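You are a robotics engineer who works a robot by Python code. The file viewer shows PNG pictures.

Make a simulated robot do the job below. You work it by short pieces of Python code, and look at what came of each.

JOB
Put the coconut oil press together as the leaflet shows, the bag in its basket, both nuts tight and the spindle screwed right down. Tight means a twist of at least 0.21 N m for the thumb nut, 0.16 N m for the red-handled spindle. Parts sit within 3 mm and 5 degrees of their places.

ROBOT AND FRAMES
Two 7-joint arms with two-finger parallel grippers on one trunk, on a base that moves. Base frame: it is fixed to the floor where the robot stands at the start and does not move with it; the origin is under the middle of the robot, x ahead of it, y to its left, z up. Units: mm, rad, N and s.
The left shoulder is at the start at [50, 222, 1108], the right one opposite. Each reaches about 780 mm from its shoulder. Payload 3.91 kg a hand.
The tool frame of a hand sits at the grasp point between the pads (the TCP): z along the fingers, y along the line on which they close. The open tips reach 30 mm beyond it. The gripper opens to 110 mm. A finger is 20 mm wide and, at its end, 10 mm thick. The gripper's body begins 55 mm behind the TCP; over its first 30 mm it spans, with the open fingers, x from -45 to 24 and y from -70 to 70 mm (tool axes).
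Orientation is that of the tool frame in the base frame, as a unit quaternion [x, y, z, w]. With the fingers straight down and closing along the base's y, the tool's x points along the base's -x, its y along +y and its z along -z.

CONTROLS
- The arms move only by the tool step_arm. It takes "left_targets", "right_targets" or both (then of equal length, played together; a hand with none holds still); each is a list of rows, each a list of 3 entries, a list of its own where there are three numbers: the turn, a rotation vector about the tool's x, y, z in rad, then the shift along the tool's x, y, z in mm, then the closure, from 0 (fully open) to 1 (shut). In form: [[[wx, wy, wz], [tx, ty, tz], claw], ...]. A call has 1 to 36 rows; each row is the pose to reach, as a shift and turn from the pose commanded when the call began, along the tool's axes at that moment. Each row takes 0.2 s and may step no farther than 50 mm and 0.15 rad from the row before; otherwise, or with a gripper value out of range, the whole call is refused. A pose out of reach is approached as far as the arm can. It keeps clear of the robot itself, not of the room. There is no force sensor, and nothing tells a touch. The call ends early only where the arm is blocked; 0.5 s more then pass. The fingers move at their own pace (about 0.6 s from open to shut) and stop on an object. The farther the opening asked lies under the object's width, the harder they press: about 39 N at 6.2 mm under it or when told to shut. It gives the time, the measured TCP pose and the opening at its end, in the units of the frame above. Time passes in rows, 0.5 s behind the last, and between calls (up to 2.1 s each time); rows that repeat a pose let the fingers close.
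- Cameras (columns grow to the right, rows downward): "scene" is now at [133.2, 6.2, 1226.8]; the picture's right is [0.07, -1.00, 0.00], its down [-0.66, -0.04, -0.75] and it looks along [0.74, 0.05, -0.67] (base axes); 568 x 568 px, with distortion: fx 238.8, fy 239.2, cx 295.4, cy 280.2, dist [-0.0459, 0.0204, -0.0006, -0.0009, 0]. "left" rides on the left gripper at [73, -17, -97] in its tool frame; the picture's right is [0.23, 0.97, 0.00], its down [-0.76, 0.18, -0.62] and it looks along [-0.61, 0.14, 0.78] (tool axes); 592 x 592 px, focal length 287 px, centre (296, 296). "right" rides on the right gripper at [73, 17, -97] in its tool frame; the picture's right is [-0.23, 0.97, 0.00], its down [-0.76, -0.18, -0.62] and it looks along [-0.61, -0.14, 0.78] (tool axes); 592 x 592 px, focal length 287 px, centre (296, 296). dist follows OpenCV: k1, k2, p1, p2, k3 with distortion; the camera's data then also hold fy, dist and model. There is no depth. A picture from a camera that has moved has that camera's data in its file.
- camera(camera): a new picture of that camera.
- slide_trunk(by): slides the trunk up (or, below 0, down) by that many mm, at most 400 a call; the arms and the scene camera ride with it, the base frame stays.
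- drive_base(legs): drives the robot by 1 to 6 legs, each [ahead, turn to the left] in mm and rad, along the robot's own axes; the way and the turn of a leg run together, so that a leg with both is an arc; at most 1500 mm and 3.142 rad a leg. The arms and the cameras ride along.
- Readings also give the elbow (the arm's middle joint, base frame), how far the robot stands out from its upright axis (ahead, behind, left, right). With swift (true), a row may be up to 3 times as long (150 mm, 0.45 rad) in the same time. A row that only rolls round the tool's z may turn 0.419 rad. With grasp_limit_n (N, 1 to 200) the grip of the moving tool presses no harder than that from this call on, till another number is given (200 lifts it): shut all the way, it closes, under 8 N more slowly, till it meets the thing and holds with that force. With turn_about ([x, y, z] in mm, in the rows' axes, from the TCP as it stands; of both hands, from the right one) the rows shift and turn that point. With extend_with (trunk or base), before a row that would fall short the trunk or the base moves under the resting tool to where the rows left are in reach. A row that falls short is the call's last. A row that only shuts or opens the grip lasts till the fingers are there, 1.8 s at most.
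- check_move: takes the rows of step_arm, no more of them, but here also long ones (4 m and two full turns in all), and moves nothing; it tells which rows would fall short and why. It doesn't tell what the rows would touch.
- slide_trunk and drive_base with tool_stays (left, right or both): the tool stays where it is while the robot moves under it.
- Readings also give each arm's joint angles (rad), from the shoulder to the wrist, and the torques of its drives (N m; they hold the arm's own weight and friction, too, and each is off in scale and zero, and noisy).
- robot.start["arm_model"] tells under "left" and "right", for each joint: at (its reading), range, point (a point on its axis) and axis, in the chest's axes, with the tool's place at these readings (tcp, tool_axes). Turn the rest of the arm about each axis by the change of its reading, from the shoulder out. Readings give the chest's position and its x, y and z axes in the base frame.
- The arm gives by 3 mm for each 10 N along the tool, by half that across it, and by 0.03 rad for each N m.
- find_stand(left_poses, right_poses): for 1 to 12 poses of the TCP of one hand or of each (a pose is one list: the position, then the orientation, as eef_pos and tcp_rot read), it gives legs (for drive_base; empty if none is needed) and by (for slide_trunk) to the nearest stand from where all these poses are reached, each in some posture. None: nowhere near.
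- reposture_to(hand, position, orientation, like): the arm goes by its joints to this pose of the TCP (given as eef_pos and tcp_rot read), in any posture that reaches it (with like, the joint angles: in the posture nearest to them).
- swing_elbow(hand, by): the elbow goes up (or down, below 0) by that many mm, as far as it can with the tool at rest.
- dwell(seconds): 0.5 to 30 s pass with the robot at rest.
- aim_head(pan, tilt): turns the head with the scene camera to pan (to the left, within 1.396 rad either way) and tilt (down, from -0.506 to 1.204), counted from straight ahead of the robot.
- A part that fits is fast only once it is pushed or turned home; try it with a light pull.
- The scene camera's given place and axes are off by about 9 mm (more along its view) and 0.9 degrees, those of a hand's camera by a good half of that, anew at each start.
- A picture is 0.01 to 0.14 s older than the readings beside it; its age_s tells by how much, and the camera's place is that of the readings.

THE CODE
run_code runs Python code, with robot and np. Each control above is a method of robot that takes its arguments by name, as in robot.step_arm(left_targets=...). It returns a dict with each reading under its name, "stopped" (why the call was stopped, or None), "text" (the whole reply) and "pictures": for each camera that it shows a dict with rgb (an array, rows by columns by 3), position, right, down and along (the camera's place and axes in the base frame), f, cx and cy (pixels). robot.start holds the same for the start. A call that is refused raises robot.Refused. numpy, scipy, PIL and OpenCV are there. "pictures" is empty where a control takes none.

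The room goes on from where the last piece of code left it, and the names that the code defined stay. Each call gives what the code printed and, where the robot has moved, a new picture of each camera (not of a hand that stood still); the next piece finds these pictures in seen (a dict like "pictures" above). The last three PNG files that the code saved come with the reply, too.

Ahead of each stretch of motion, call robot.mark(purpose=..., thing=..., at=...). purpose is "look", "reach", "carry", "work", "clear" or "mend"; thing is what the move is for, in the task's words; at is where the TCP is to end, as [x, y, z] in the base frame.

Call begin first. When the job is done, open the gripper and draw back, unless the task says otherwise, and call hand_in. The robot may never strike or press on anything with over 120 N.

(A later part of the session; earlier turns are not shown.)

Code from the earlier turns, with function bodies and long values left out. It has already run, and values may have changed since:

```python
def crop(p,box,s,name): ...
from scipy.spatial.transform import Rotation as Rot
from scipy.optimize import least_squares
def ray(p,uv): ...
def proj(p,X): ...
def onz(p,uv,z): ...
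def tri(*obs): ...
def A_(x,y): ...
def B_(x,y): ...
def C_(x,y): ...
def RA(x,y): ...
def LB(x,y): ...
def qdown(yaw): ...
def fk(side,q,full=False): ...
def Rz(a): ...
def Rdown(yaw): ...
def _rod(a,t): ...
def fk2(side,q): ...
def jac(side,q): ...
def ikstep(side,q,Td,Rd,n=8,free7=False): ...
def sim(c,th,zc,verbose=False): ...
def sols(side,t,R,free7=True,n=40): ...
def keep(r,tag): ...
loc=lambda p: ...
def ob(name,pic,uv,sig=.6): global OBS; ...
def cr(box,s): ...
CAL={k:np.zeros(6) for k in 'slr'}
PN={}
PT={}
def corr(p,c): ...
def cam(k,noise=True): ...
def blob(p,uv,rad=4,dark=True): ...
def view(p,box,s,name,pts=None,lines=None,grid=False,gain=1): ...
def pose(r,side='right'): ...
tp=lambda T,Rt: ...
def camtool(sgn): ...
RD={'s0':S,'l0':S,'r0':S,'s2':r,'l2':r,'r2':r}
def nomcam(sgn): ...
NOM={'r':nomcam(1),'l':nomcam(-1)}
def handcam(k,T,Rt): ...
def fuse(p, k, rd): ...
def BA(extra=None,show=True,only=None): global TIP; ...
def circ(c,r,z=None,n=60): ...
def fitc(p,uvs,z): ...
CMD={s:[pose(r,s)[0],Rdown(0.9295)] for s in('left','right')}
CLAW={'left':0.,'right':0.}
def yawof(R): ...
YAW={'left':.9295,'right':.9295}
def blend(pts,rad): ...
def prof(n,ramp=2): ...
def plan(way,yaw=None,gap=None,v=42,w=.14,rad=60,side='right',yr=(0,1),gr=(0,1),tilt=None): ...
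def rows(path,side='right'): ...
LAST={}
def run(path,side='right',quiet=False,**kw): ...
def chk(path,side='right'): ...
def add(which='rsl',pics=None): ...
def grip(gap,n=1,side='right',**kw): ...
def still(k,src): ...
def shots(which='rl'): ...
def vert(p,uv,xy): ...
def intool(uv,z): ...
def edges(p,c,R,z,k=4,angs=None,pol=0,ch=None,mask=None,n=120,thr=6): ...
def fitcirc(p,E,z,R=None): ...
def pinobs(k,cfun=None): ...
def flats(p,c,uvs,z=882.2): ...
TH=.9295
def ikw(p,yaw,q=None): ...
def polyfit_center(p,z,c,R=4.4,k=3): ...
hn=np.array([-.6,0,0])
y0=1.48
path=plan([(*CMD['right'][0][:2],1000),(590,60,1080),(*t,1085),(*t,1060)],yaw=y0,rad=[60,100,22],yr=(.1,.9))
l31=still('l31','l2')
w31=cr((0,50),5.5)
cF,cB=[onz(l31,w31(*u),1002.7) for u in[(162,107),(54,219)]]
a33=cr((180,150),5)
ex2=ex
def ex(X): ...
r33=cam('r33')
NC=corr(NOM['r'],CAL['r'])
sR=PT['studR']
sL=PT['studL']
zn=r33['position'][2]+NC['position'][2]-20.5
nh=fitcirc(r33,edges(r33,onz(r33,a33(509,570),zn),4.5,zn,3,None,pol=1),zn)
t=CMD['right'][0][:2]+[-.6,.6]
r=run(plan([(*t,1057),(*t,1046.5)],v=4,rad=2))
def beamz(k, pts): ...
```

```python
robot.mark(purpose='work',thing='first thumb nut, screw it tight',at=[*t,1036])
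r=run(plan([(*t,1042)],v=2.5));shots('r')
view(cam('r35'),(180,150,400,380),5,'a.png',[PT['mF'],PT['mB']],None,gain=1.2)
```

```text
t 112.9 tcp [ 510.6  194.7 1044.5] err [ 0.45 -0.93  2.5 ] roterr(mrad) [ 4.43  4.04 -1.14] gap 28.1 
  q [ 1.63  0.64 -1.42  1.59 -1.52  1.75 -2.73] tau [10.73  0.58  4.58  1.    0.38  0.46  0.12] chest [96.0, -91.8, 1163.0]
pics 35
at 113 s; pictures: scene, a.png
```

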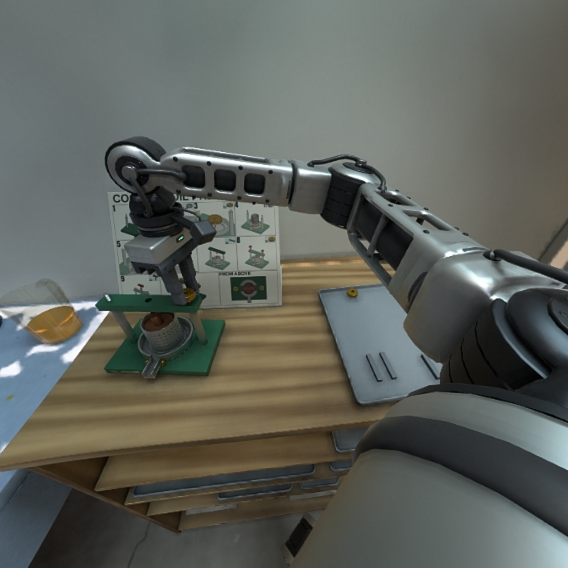

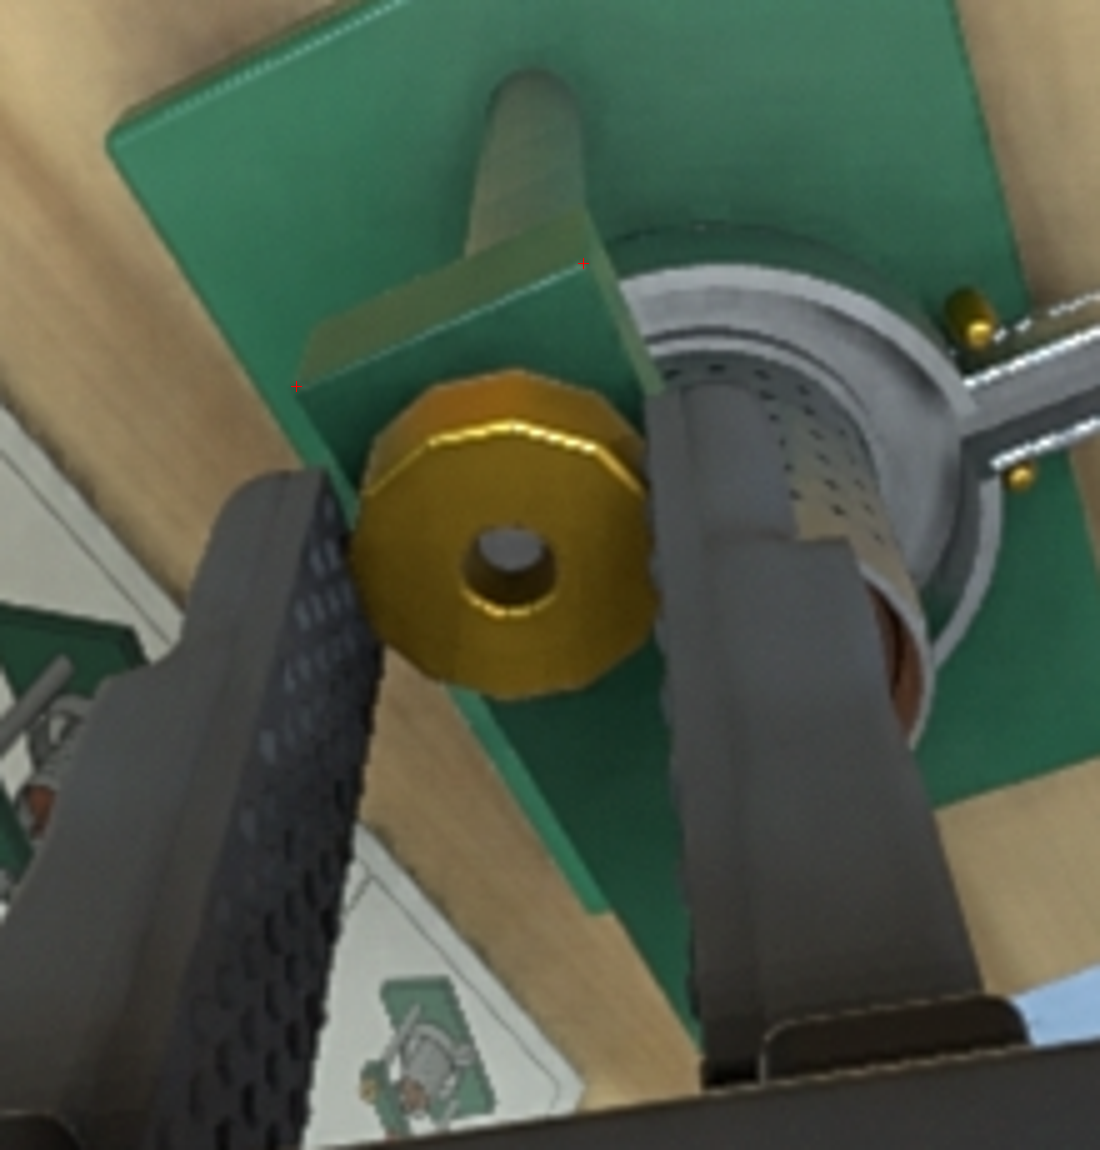

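```python
def roll(da,dz=0,step=.40,gap=None,ramp=1,xy=None):
    T,R=CMD['right'];y0=YAW['right'];c=CLAW['right'] if gap is None else 1-gap/110
    for n in range(1,40):
        u=prof(n,ramp)
        if np.diff(np.r_[0,u]).max()*abs(da)<=step:break
    d=np.r_[[0,0] if xy is None else xy,dz]
    return [(T+d*f,Rdown(y0-da*f),c,y0-da*f) for f in u]
try:
    r=run(roll(2.8,-.8),grasp_limit_n=16)
except robot.Refused as e:
    print('refused',e);r=run(roll(2.8,0),grasp_limit_n=16)
shots('rl')
view(cam('r36'),(180,150,400,380),5,'a.png',[PT['mF'],PT['mB'],PT['mC']],None,gain=1.2)
view(still('l36','l2'),(0,40,100,140),10,'b.png',None,[circ(sR,4,1002.7)],gain=1.8)
```

```text
t 115.1 tcp [ 510.   197.7 1044. ] err [-0.15  2.07  2.8 ] roterr(mrad) [ 5.96 -2.1  -4.19] gap 28.5 
  q [ 1.66  0.63 -1.46  1.59 -1.5   1.73  0.08] tau [9.73 0.56 3.87 0.9  1.05 0.57 0.27] chest [96.3, -92.8, 1162.0]
pics 36
at 115 s; pictures: scene, right, a.png, b.png
```

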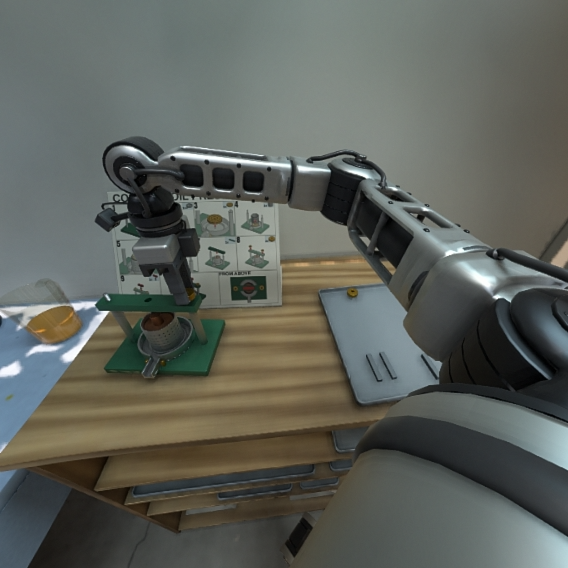

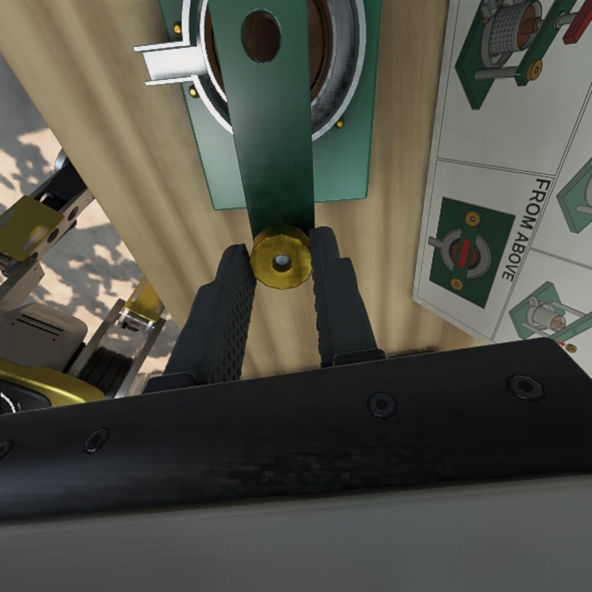

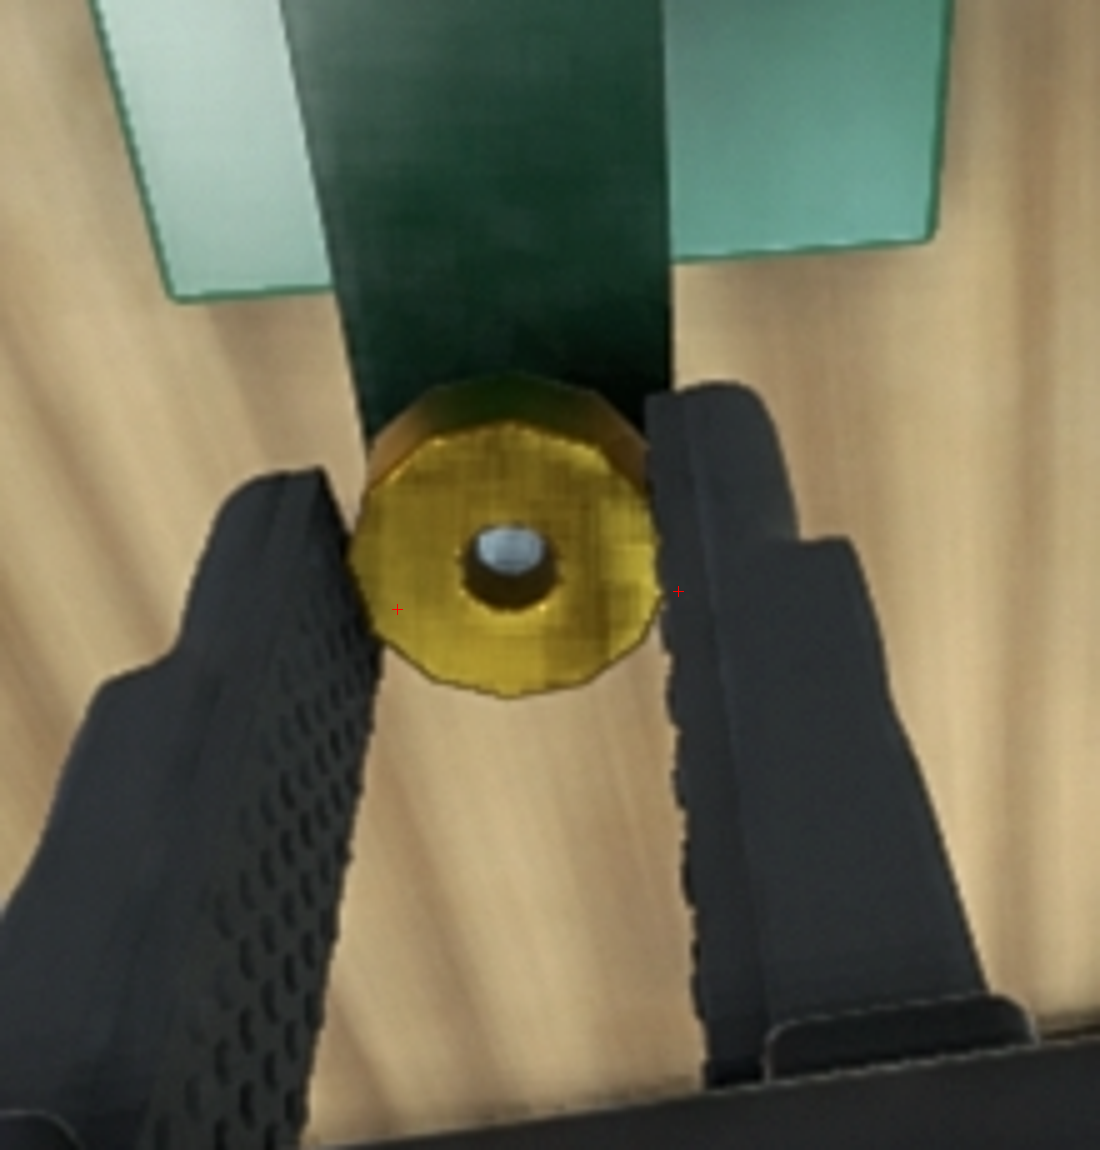

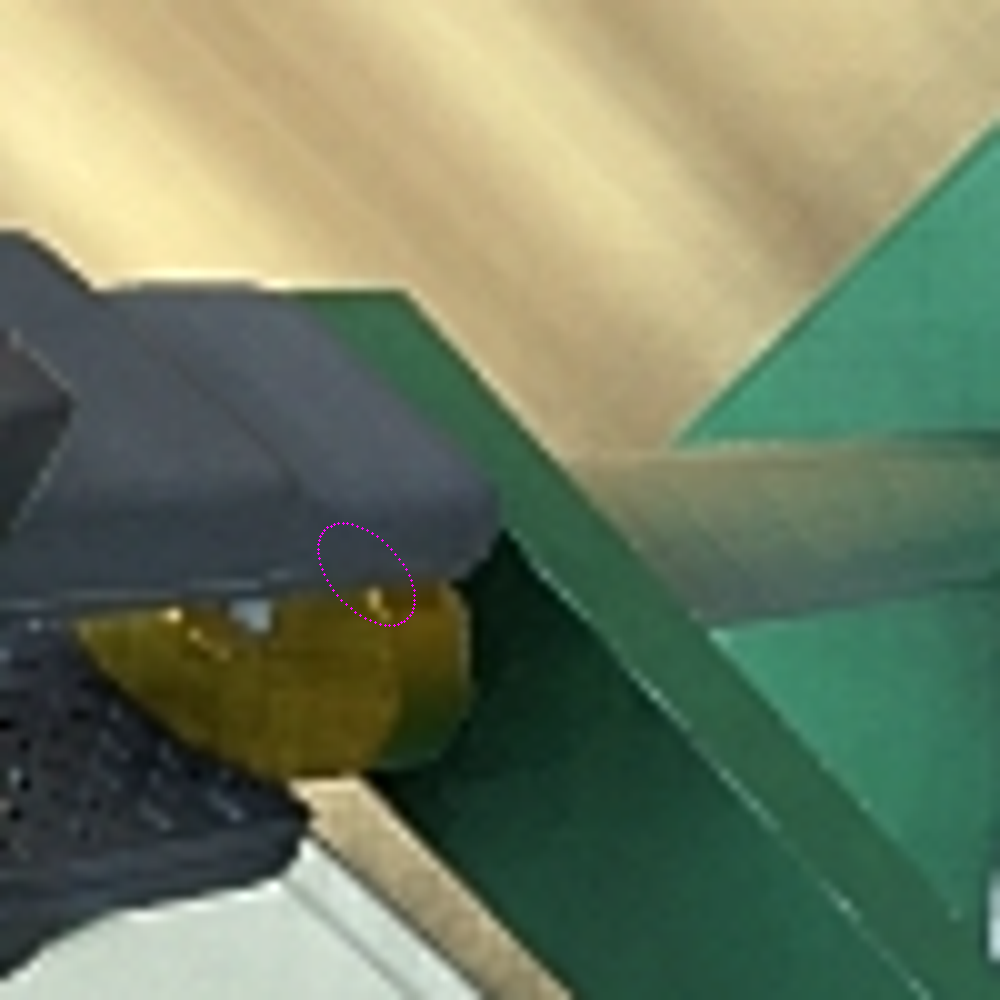

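```python
c=robot.camera(camera='right');print(c.keys());print(c['text'][:600])
c=robot.check_move(right_targets=[[[0,0,0],[0,0,0],1]]);print(c.keys())
```

```text
dict_keys(['stopped', 'text', 'taken', 'pictures'])
taken
dict_keys(['stopped', 'text', 'every row is in reach', 'pictures'])
at 115 s; pictures: scene
```

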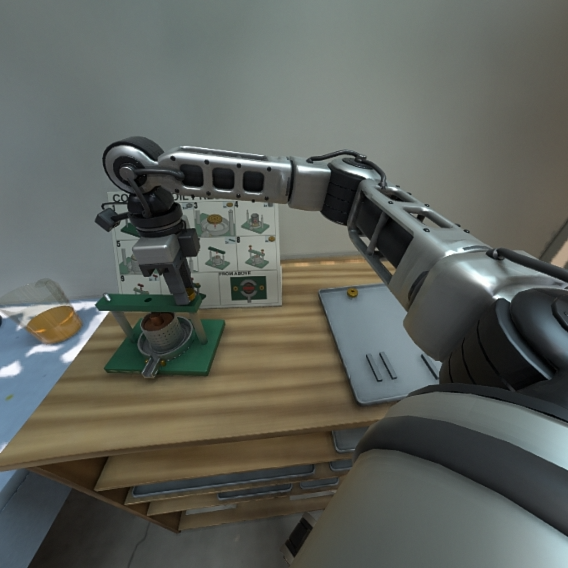

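```python
def wrench(rd,base):
    q=np.array(rd['right_joint angles']);T,R,J,p=jac('right',q);P=T+R@[0,0,27]
    a=J[3:].T;Jv=np.cross(a,P-p).T/1000;Jw=a.T
    A=-np.c_[(Rz(TH)@Jv).T,(Rz(TH)@Jw).T];sg=np.array([.45,.55,.25,.3,.07,.07,.05])
    d=(np.array(rd['right_joint torques'])-base)/sg
    pr=np.diag(1/np.array([20,20,20,.1,.1,1.]))
    return np.linalg.lstsq(np.r_[A/sg[:,None],pr],np.r_[d,np.zeros(6)],rcond=None)[0]
baseR=np.array([12.4,-.05,5.3,.3,.14,-.06,.15])
for k in('r34','r35','r36'):print(k,wrench(RD[k],baseR))
print(CMD['right'][0])
```

```text
r34 [ 0.17  0.83 -0.07  0.01 -0.03 -0.02]
r35 [ 0.5   2.75  1.93 -0.02  0.02 -0.03]
r36 [ 2.68  4.17  3.69 -0.01 -0.08  0.13]
[ 510.15  195.63 1041.2 ]
at 115 s; pictures: none, as the robot has not moved
```

```python
try:
    r=run(roll(2.8,-.8,xy=[.35,.6]))
except robot.Refused as e:
    print('refused',e);r=run(roll(2.8,-.8))
print(wrench(r,baseR));shots('rl')
view(cam('r37'),(230,200,330,300),10,'a.png',None,None,gain=1.2)
view(cam('r35'),(230,200,330,300),10,'b.png',None,None,gain=1.2)
```

```text
t 117.3 tcp [ 510.   195.2 1043.2] err [-0.5  -1.03  2.8 ] roterr(mrad) [ 1.65 -5.41 -4.33] gap 28.5 
  q [ 1.73  0.64 -1.55  1.59 -1.45  1.68  2.87] tau [11.57 -1.47  4.89  0.38  0.41 -0.12  0.2 ] chest [96.4, -93.0, 1161.2]
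[ 1.4  -0.13  1.62  0.04  0.02  0.05]
pics 37
at 117 s; pictures: scene, right, a.png, b.png
```

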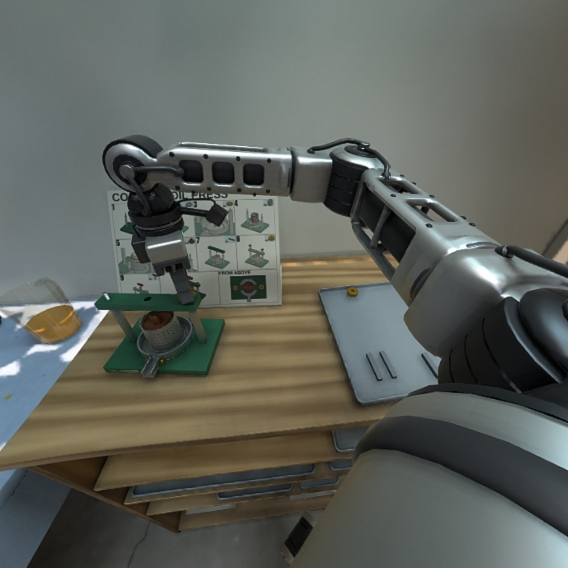

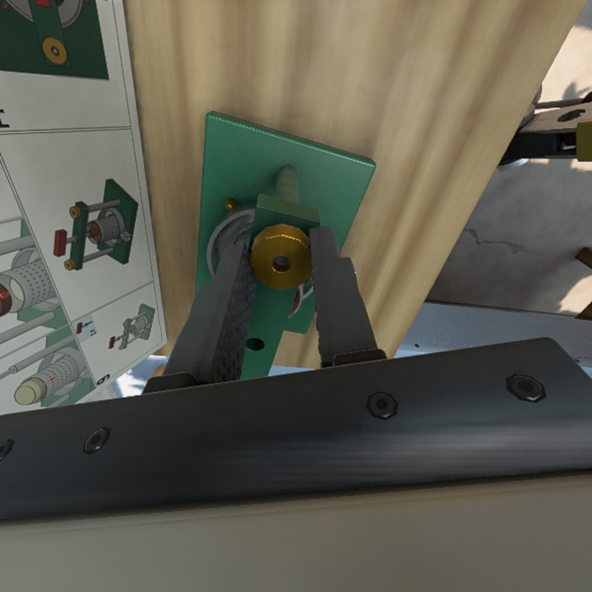

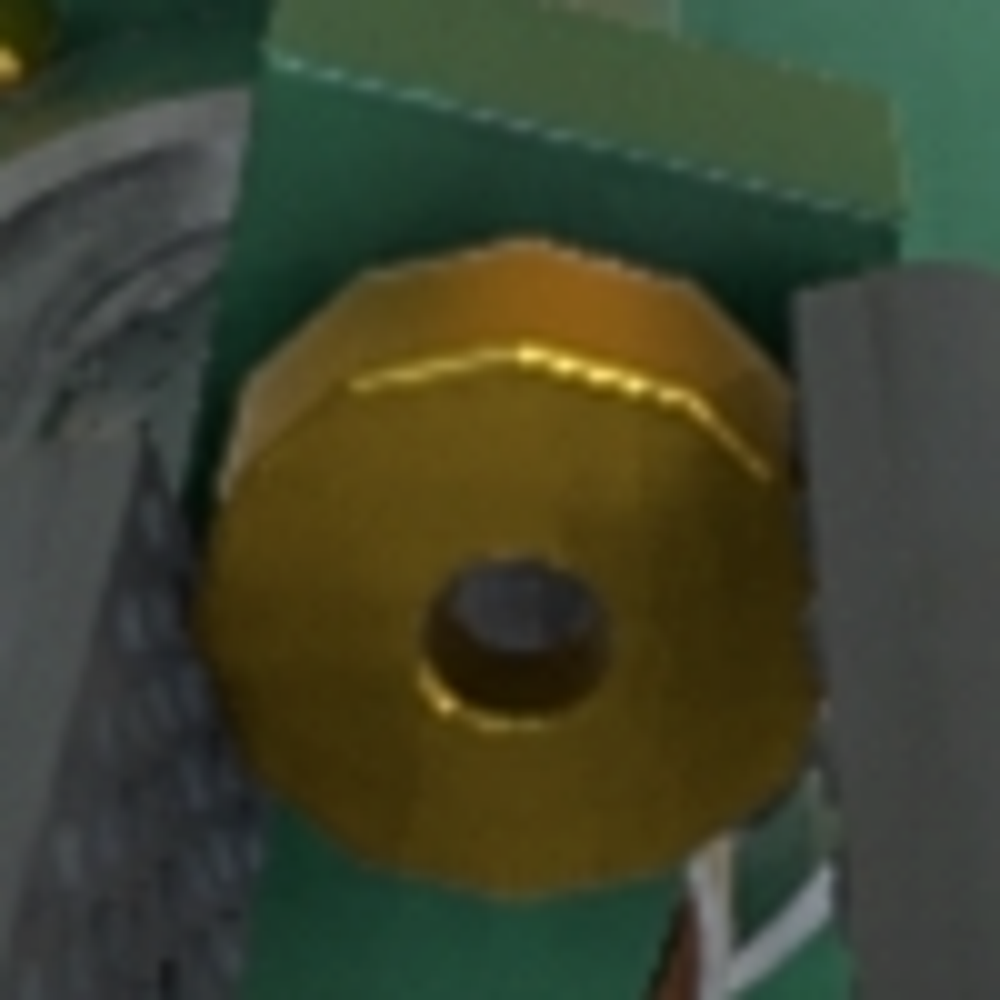

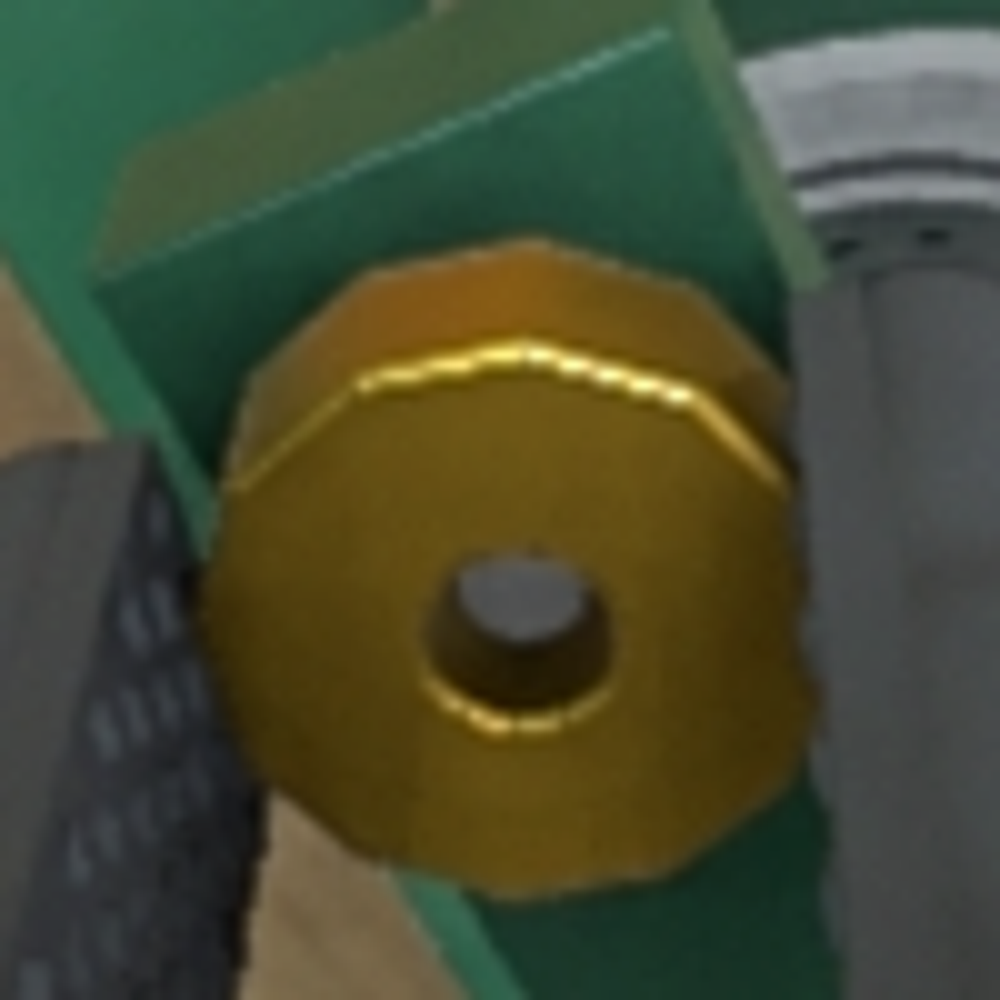

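```python
def seq(*fs):
    # chain planned pieces without moving
    save=([x.copy() for x in CMD['right']],YAW['right'],CLAW['right']);out=[]
    for f in fs:
        p=f();out+=p;CMD['right']=[p[-1][0].copy(),p[-1][1].copy()];CLAW['right']=p[-1][2];YAW['right']=p[-1][3]
    CMD['right'],YAW['right'],CLAW['right']=save;return out
def hold(gap):return [(CMD['right'][0].copy(),CMD['right'][1].copy(),1-gap/110,YAW['right'])]
ST=11*np.pi/6
def stroke(fwd=ST,back=ST,up=0,pitch=1.25,gap=37,xy=None,**kw):
    return run(seq(lambda:hold(gap),lambda:roll(-back,up,step=.415,xy=xy),lambda:hold(0),lambda:roll(fwd,-pitch*fwd/2/np.pi,step=.415)),**kw)
def nutview(k,name):view(cam(k),(230,200,330,300),8,name,None,None,gain=1.3)
r=stroke(up=1.6,grasp_limit_n=13);print(wrench(r,baseR));i=shots('r');nutview(f'r{i}','a.png')
if r['right_joint torques'][6]<.32:
    r=stroke();print(wrench(r,baseR));i=shots('r');nutview(f'r{i}','b.png')
```

```text
t 125.3 tcp [ 510.6  195.5 1041.1] err [ 0.1  -0.73  0.25] roterr(mrad) [ 3.42 -6.35 -2.57] gap 28.6 
  q [ 1.72  0.64 -1.54  1.59 -1.45  1.68  2.87] tau [11.02 -1.7   4.84  0.07  0.72  0.01  0.26] chest [95.1, -91.8, 1158.8]
[ 2.22  0.72  1.77  0.06 -0.05  0.12]
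pics 38
t 133.4 tcp [ 511.1  196.  1040. ] err [ 0.6  -0.23  0.29] roterr(mrad) [ 3.42 -6.35 -2.57] gap 28.6 
  q [ 1.71  0.64 -1.55  1.59 -1.46  1.68  2.87] tau [12.32 -1.79  5.61  0.32  0.6  -0.1   0.2 ] chest [95.9, -91.9, 1161.7]
[ 2.11  0.16 -0.63  0.05 -0.    0.05]
pics 39
at 133 s; pictures: scene, a.png, b.png
```

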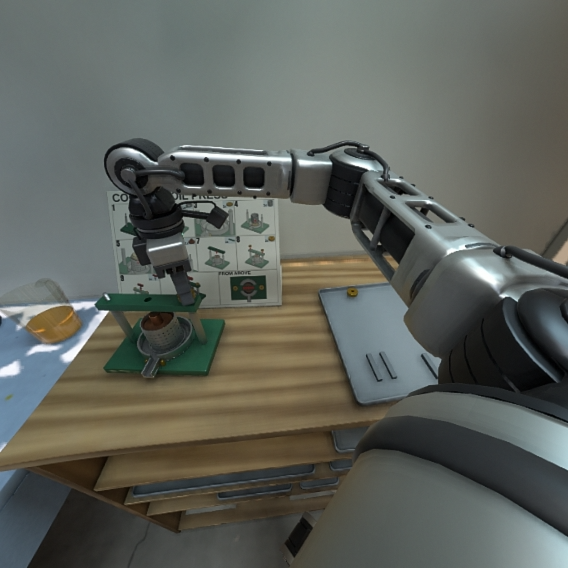

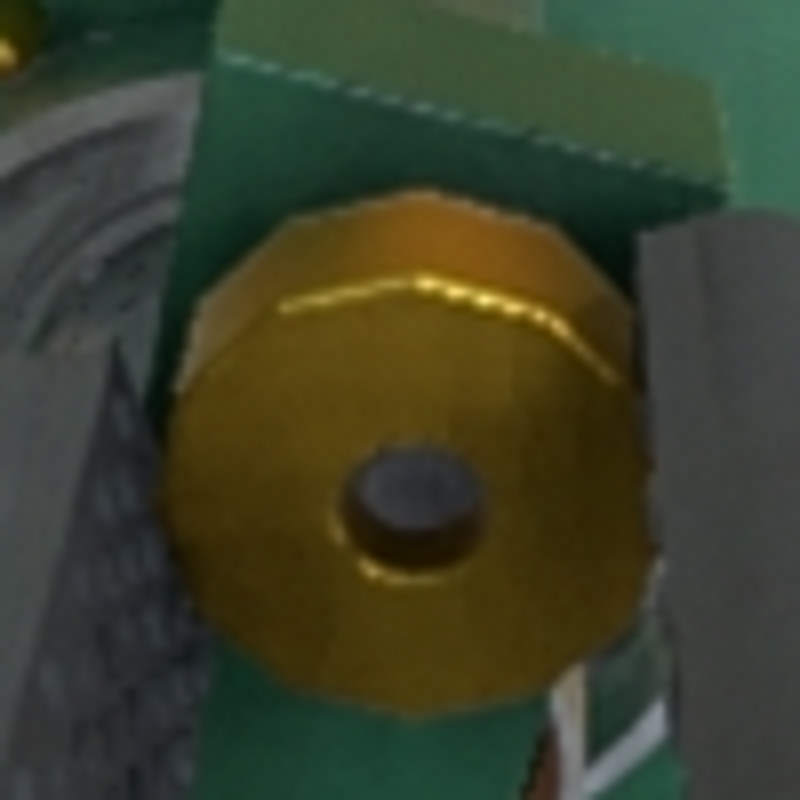

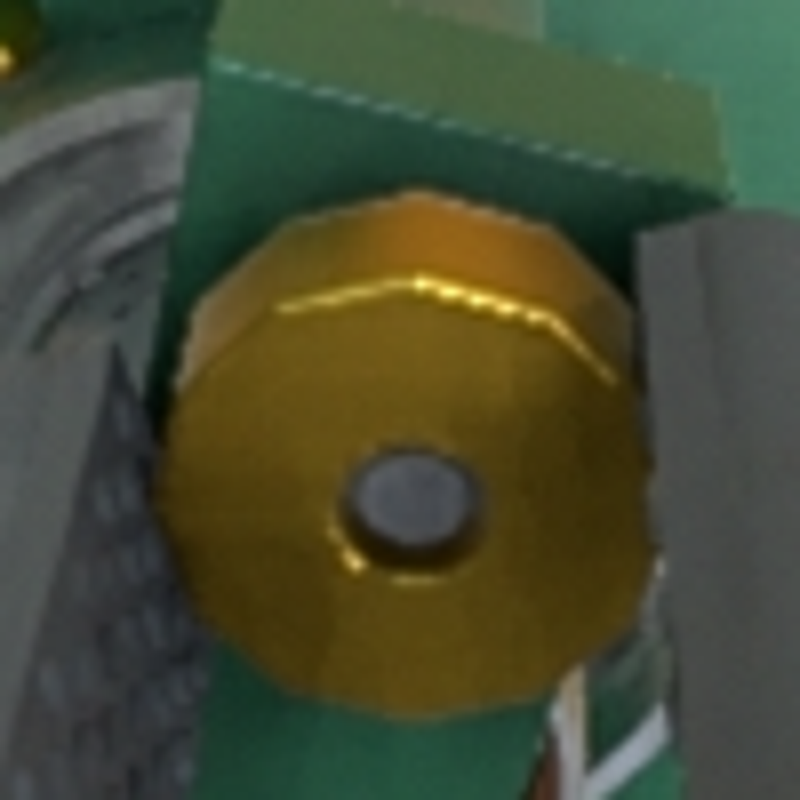

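```python
r=stroke(pitch=1.35);print(wrench(r,baseR));i=shots('rl');nutview(f'r{i}','a.png')
view(still(f'l{i}','l2'),(0,40,100,140),10,'b.png',None,None,gain=1.8)
```

```text
t 141.7 tcp [ 511.   195.3 1038.8] err [ 0.5  -0.93  0.33] roterr(mrad) [ 6.24 -1.05 -7.04] gap 28.6 
  q [ 1.71  0.64 -1.54  1.59 -1.46  1.67  2.88] tau [12.31 -1.02  5.17  0.39  0.71  0.36  0.23] chest [94.9, -91.3, 1160.9]
[ 1.82  2.39 -0.73  0.04 -0.02  0.08]
pics 40
at 142 s; pictures: scene, a.png, b.png
```

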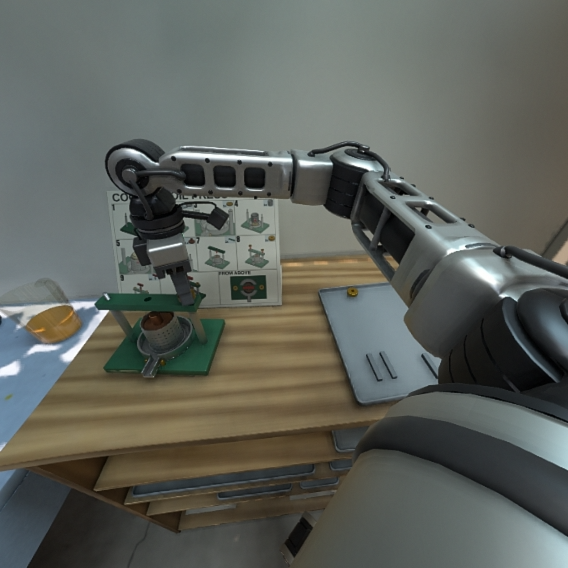

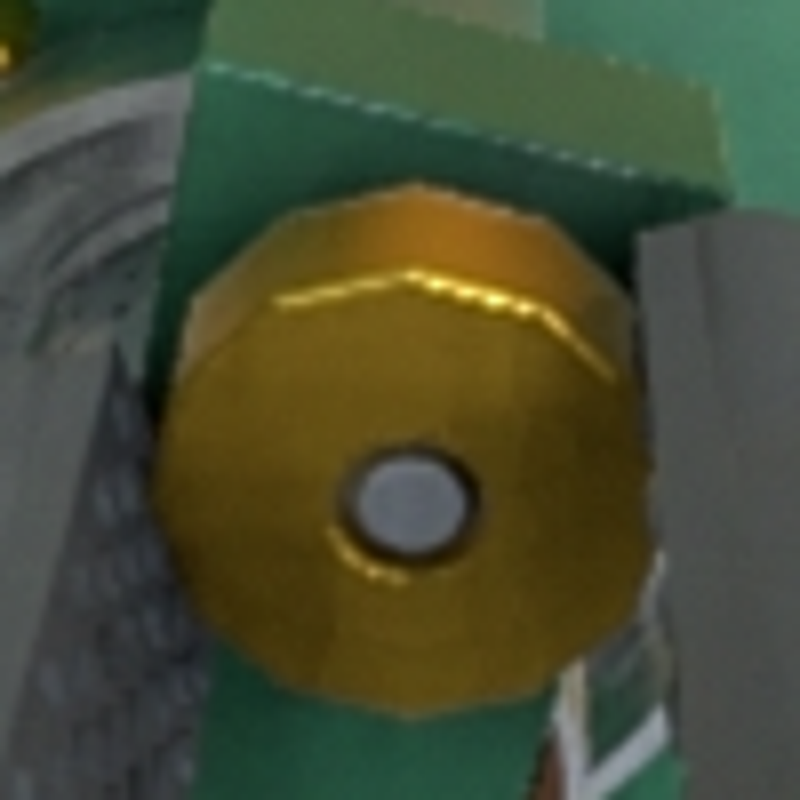

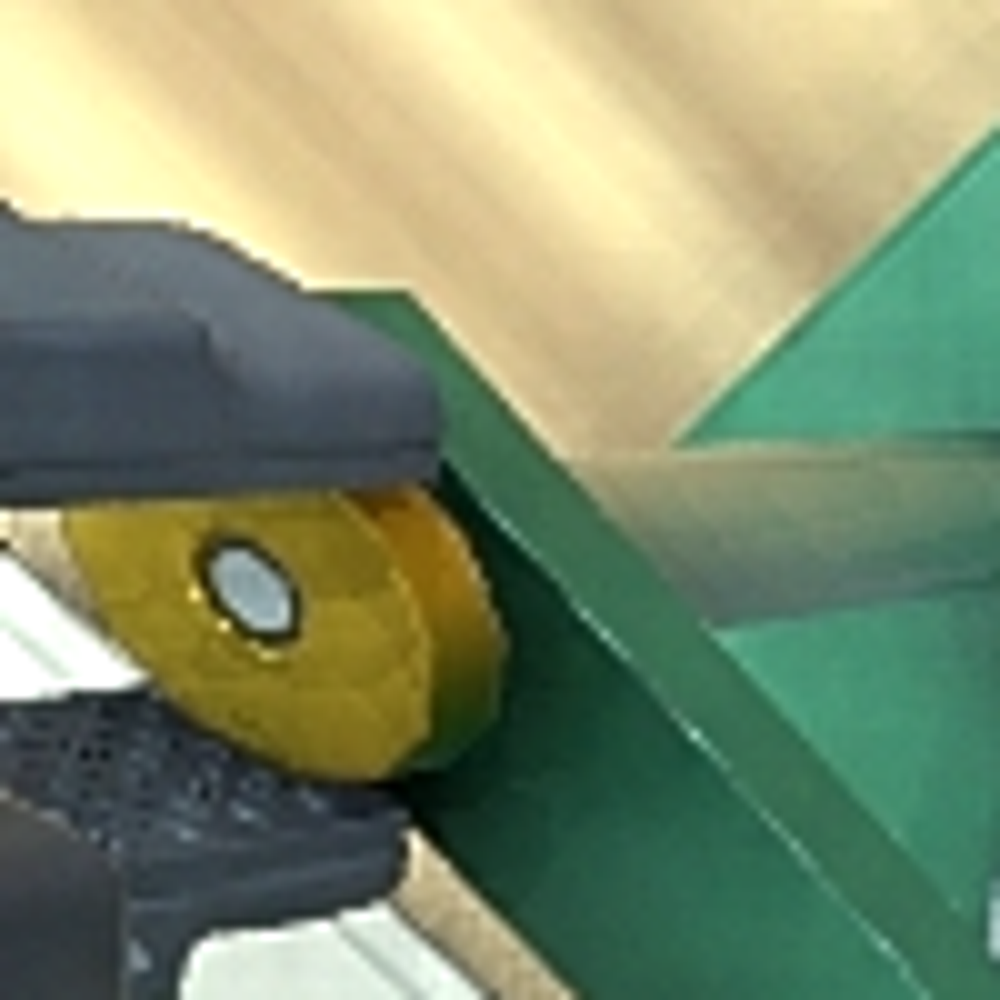

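```python
def tighten(nseg=4,seg=ST/4,first=True,thr=.38,pitch=1.3,base=baseR,back=ST,gap=37,**kw):
    for j in range(nseg):
        if j==0 and first:r=stroke(fwd=seg,back=back,pitch=pitch,gap=gap,quiet=True,**kw)
        else:r=run(roll(seg,-pitch*seg/2/np.pi,step=.415),quiet=True)
        T,R=pose(r);tq=r['right_joint torques'][6]
        print(j,'t',r['time_s'],'tcp',T,'q7',r['right_joint angles'][6],'tau7',tq,'gap',r['right_finger_gap'],'yawerr',round(1000*Rot.from_matrix(R@CMD['right'][1].T).as_rotvec()[2],1),wrench(r,base))
        if tq>thr or r['stopped']:return r,True
    return r,False
r,done=tighten();i=shots('rl');nutview(f'r{i}','a.png')
view(still(f'l{i}','l2'),(0,40,100,140),10,'b.png',None,None,gain=1.8)
```

```text
0 t 147.7 tcp [ 510.1  195.8 1038.9] q7 -1.445 tau7 0.26 gap 28.6 yawerr 0.6 [-0.07 -0.03 -0.48  0.04  0.05  0.11]
1 t 149.2 tcp [ 509.6  196.4 1038.9] q7 -0.012 tau7 0.31 gap 29.5 yawerr 3.2 [ 0.71  1.15 -0.62 -0.03  0.05  0.15]
2 t 150.6 tcp [ 510.   195.3 1038.6] q7 1.429 tau7 0.36 gap 29.6 yawerr 2.8 [-2.    0.12 -1.31  0.   -0.08  0.22]
3 t 152.2 tcp [ 510.9  195.7 1037.3] q7 2.869 tau7 0.25 gap 28.5 yawerr -2.6 [ 2.2   0.99 -0.76  0.06 -0.03  0.11]
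pics 41
at 152 s; pictures: scene, a.png, b.png
```

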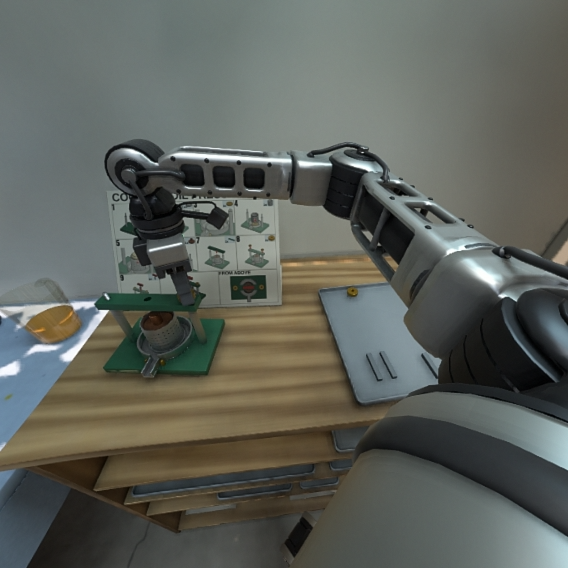

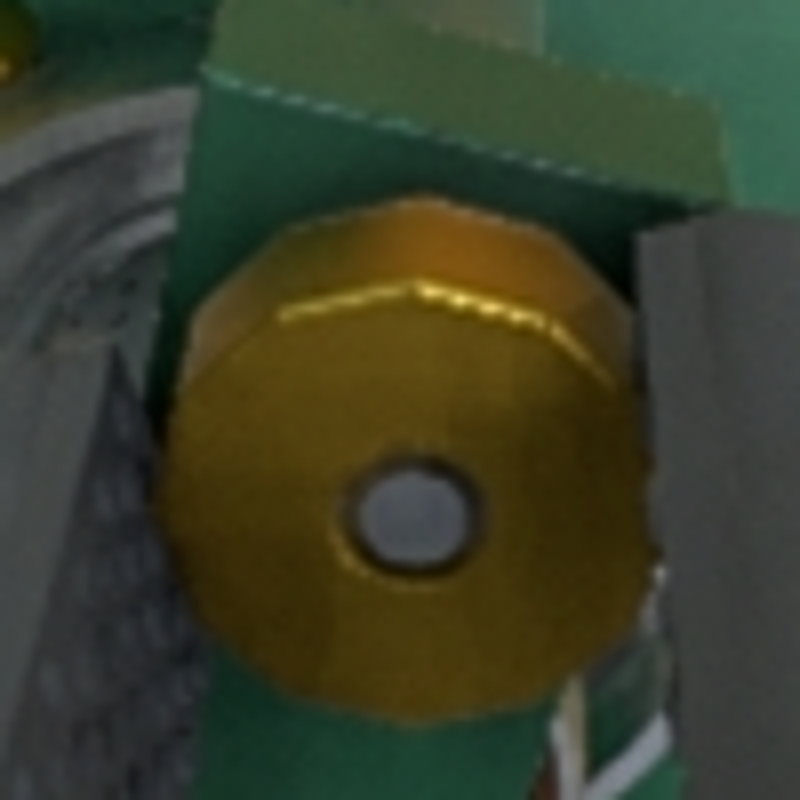

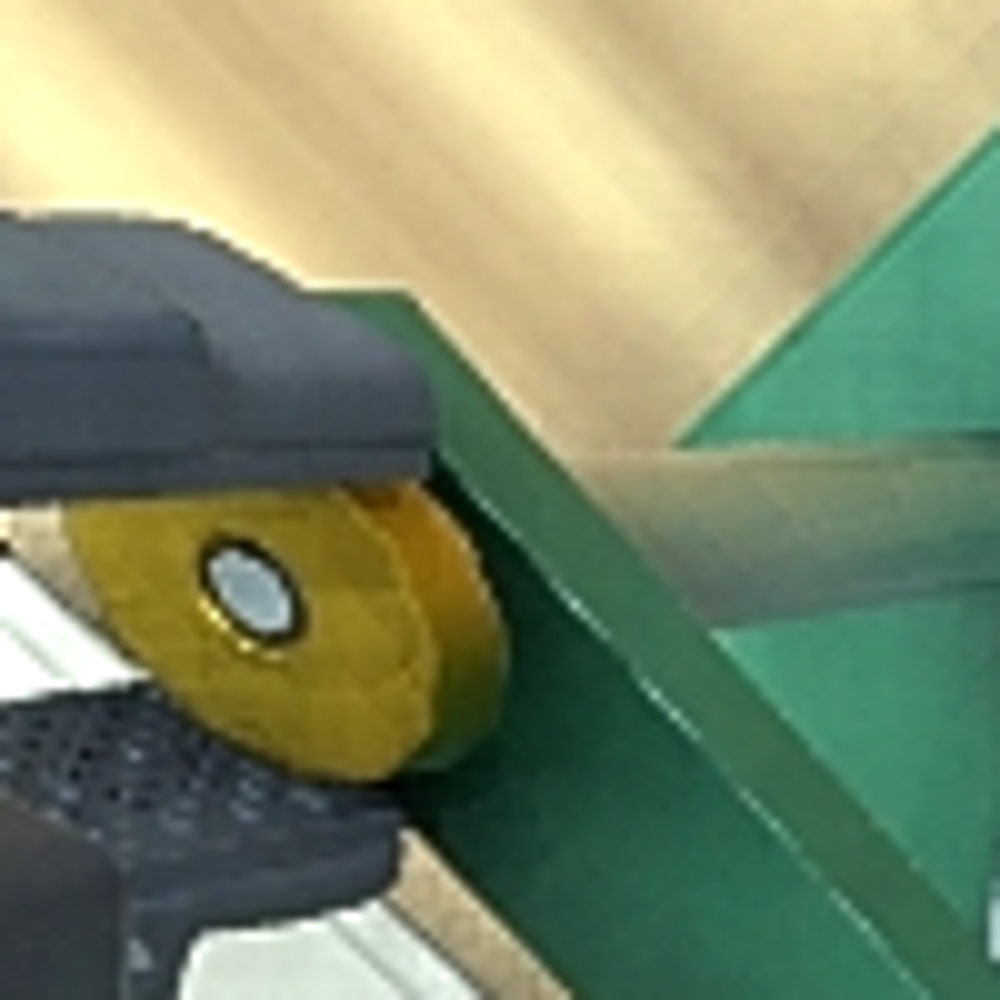

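```python
def twist(da,base=baseR,**kw):
    r=run(roll(da,0,step=.03,ramp=0),quiet=True,**kw);T,R=pose(r)
    print('t',r['time_s'],'q7',r['right_joint angles'][6],'tau7',r['right_joint torques'][6],'gap',r['right_finger_gap'],'yawerr',round(1000*Rot.from_matrix(R@CMD['right'][1].T).as_rotvec()[2],1),wrench(r,base));return r
r=grip(0,grasp_limit_n=30)
r=twist(.05);i=shots('rl');nutview(f'r{i}','a.png')
view(still(f'l{i}','l2'),(0,40,100,140),10,'b.png',None,None,gain=1.8)
```

```text
t 152.9 tcp [ 510.9  195.7 1037.3] err [ 0.4  -0.53  0.02] roterr(mrad) [-0.11 -4.47 -2.57] gap 28.3 
  q [ 1.71  0.64 -1.54  1.59 -1.46  1.68  2.87] tau [12.4  -1.13  5.48 -0.49  0.4   0.    0.02] chest [94.0, -91.2, 1161.7]
t 153.5 q7 2.901 tau7 0.62 gap 28.4 yawerr 17.9 [ 3.04  0.41  1.62  0.03 -0.1   0.49]
pics 42
at 154 s; pictures: scene, a.png, b.png
```

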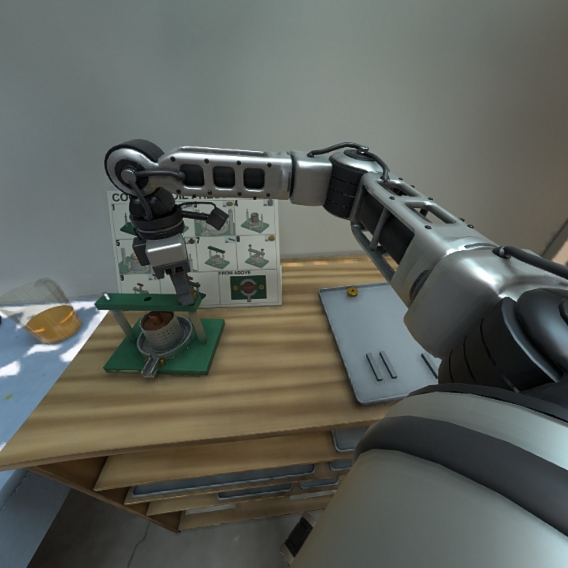

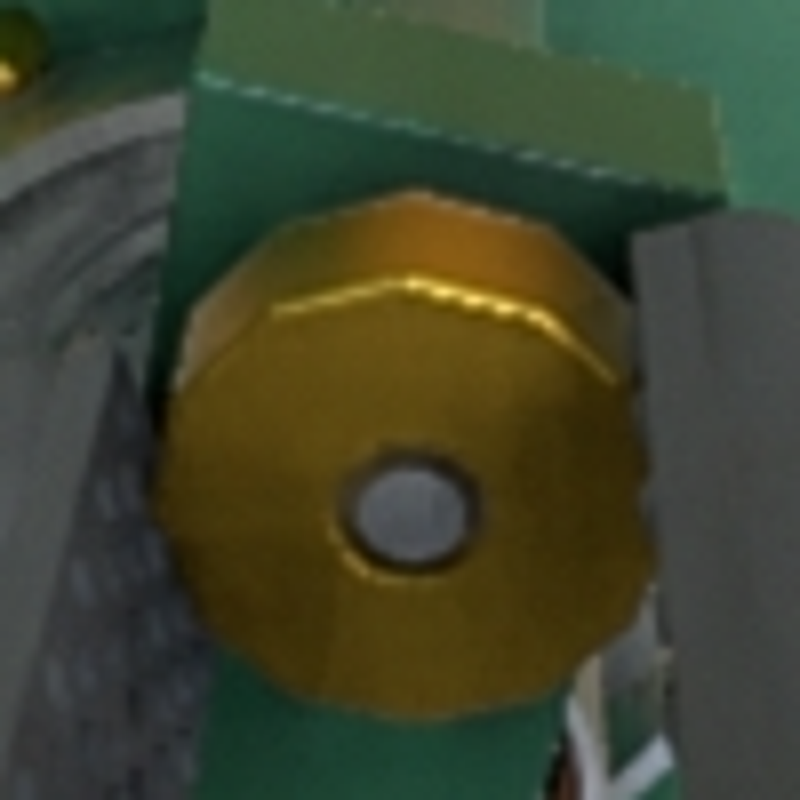

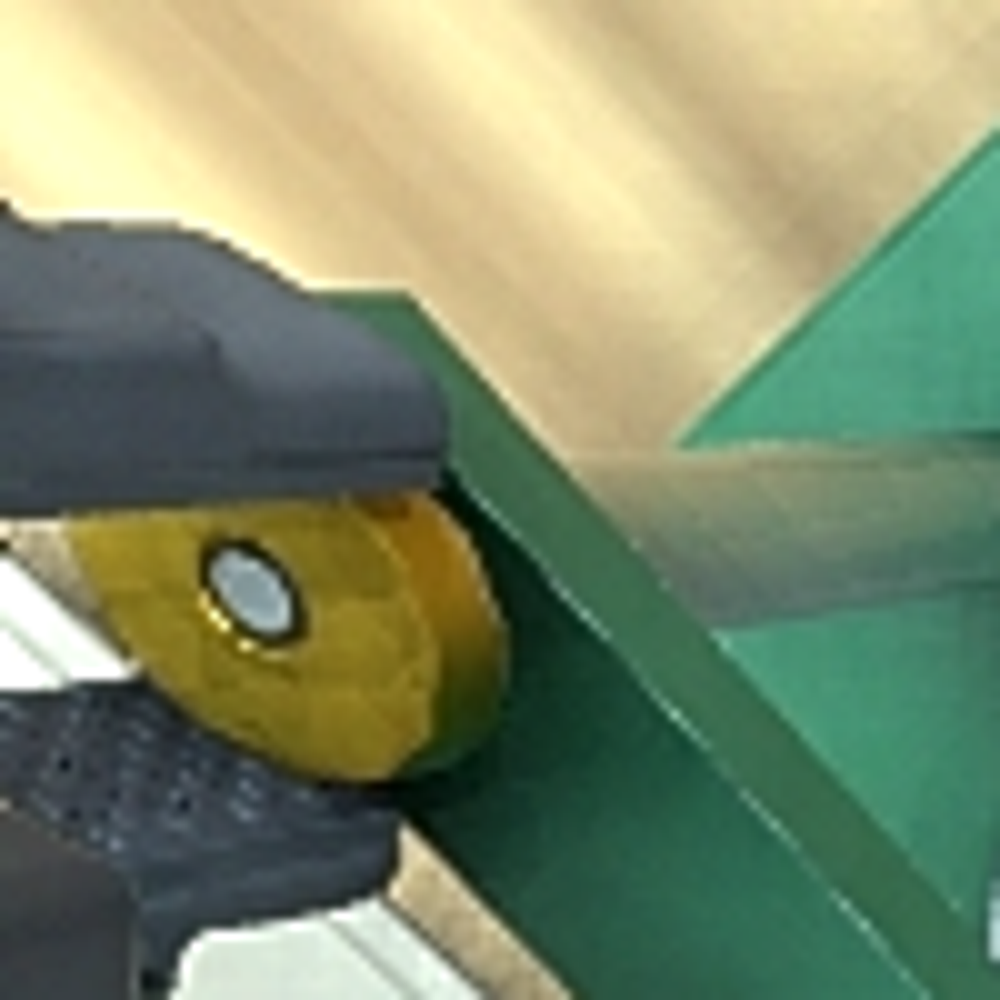

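```python
robot.mark(purpose='clear',thing='first thumb nut',at=[*CMD['right'][0][:2],1070])
r=grip(41,grasp_limit_n=200)
n2=PT['nut2'][:2];t=CMD['right'][0][:2]
robot.mark(purpose='reach',thing='second thumb nut',at=[*n2,902])
path=plan([(*t,1072),(610,30,1050),(*n2,990),(*n2,922)],yaw=.048,rad=[28,100,55],yr=(.1,.9),v=38,w=.36);chk(path)
r=run(path);i=shots('rl')
rr=cam(f'r{i}');view(rr,(200,150,370,320),6,'a.png',[PT['nut2']],[circ(n2,15,882)],gain=1.2)
view(still(f'l{i}','l2'),(0,40,100,140),10,'b.png',None,[circ(sR,15,1017),circ(sR,15,1002.7)],gain=1.5)
```

```text
t 154.1 tcp [ 510.   195.1 1036.2] err [-0.5  -1.13 -1.08] roterr(mrad) [ 2.5  -3.71 -2.69] gap 41.1 
  q [ 1.7   0.64 -1.54  1.59 -1.46  1.68  2.92] tau [11.91 -1.02  5.52 -0.55  0.21 -0.09  0.15] chest [93.9, -91.2, 1161.6]
17 every row is in reach
Traceback (most recent call last):
  File "code75", line 7, in <module>
    r=run(path);i=shots('rl')
  File "code17", line 56, in run
    pp=path[i:i+36];r=robot.step_arm(**{side+'_targets':rows(pp,side)},**kw);LAST['r']=r
                      ~~~~~~~~~~~~~~^^^^^^^^^^^^^^^^^^^^^^^^^^^^^^^^^^^^^^^^
Refused: row 3 steps farther than a row can; nothing moved
at 154 s; pictures: scene, right
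```

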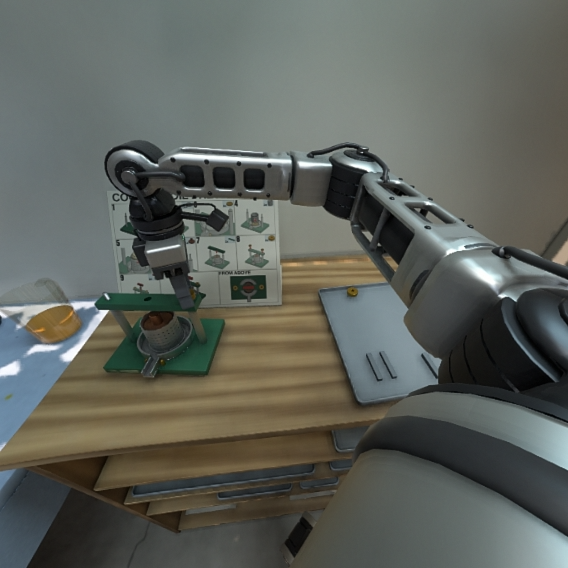

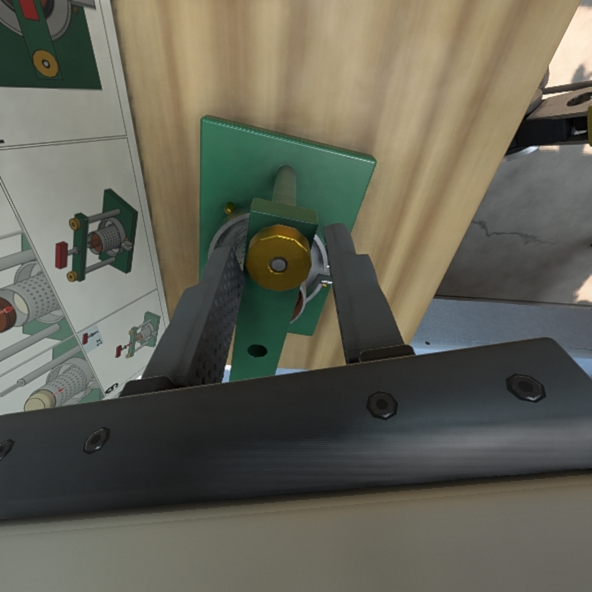

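```python
path=plan([(*t,1072),(610,30,1050),(*n2,990),(*n2,922)],yaw=.048,rad=[28,100,55],yr=(.0,.98),v=38,w=.148);chk(path)
r=run(path);i=shots('rl')
rr=cam(f'r{i}');view(rr,(200,150,370,320),6,'a.png',[PT['nut2']],[circ(n2,15,882)],gain=1.2)
view(still(f'l{i}','l2'),(0,40,100,140),10,'b.png',None,[circ(sR,15,1017),circ(sR,15,1002.7)],gain=1.5)
```

```text
32 every row is in reach
t 161.0 tcp [ 725.1 -134.   921.1] err [-0.55 -0.61 -0.9 ] roterr(mrad) [-4.09  3.9   1.99] gap 41.1 
  q [ 1.38  1.61 -1.55  1.65 -1.58  1.41 -2.22] tau [ 4.47  1.92  5.3   0.29  0.03 -0.12  0.22] chest [94.9, -92.5, 1161.1]
pics 43
at 161 s; pictures: scene, right, a.png, b.png
```

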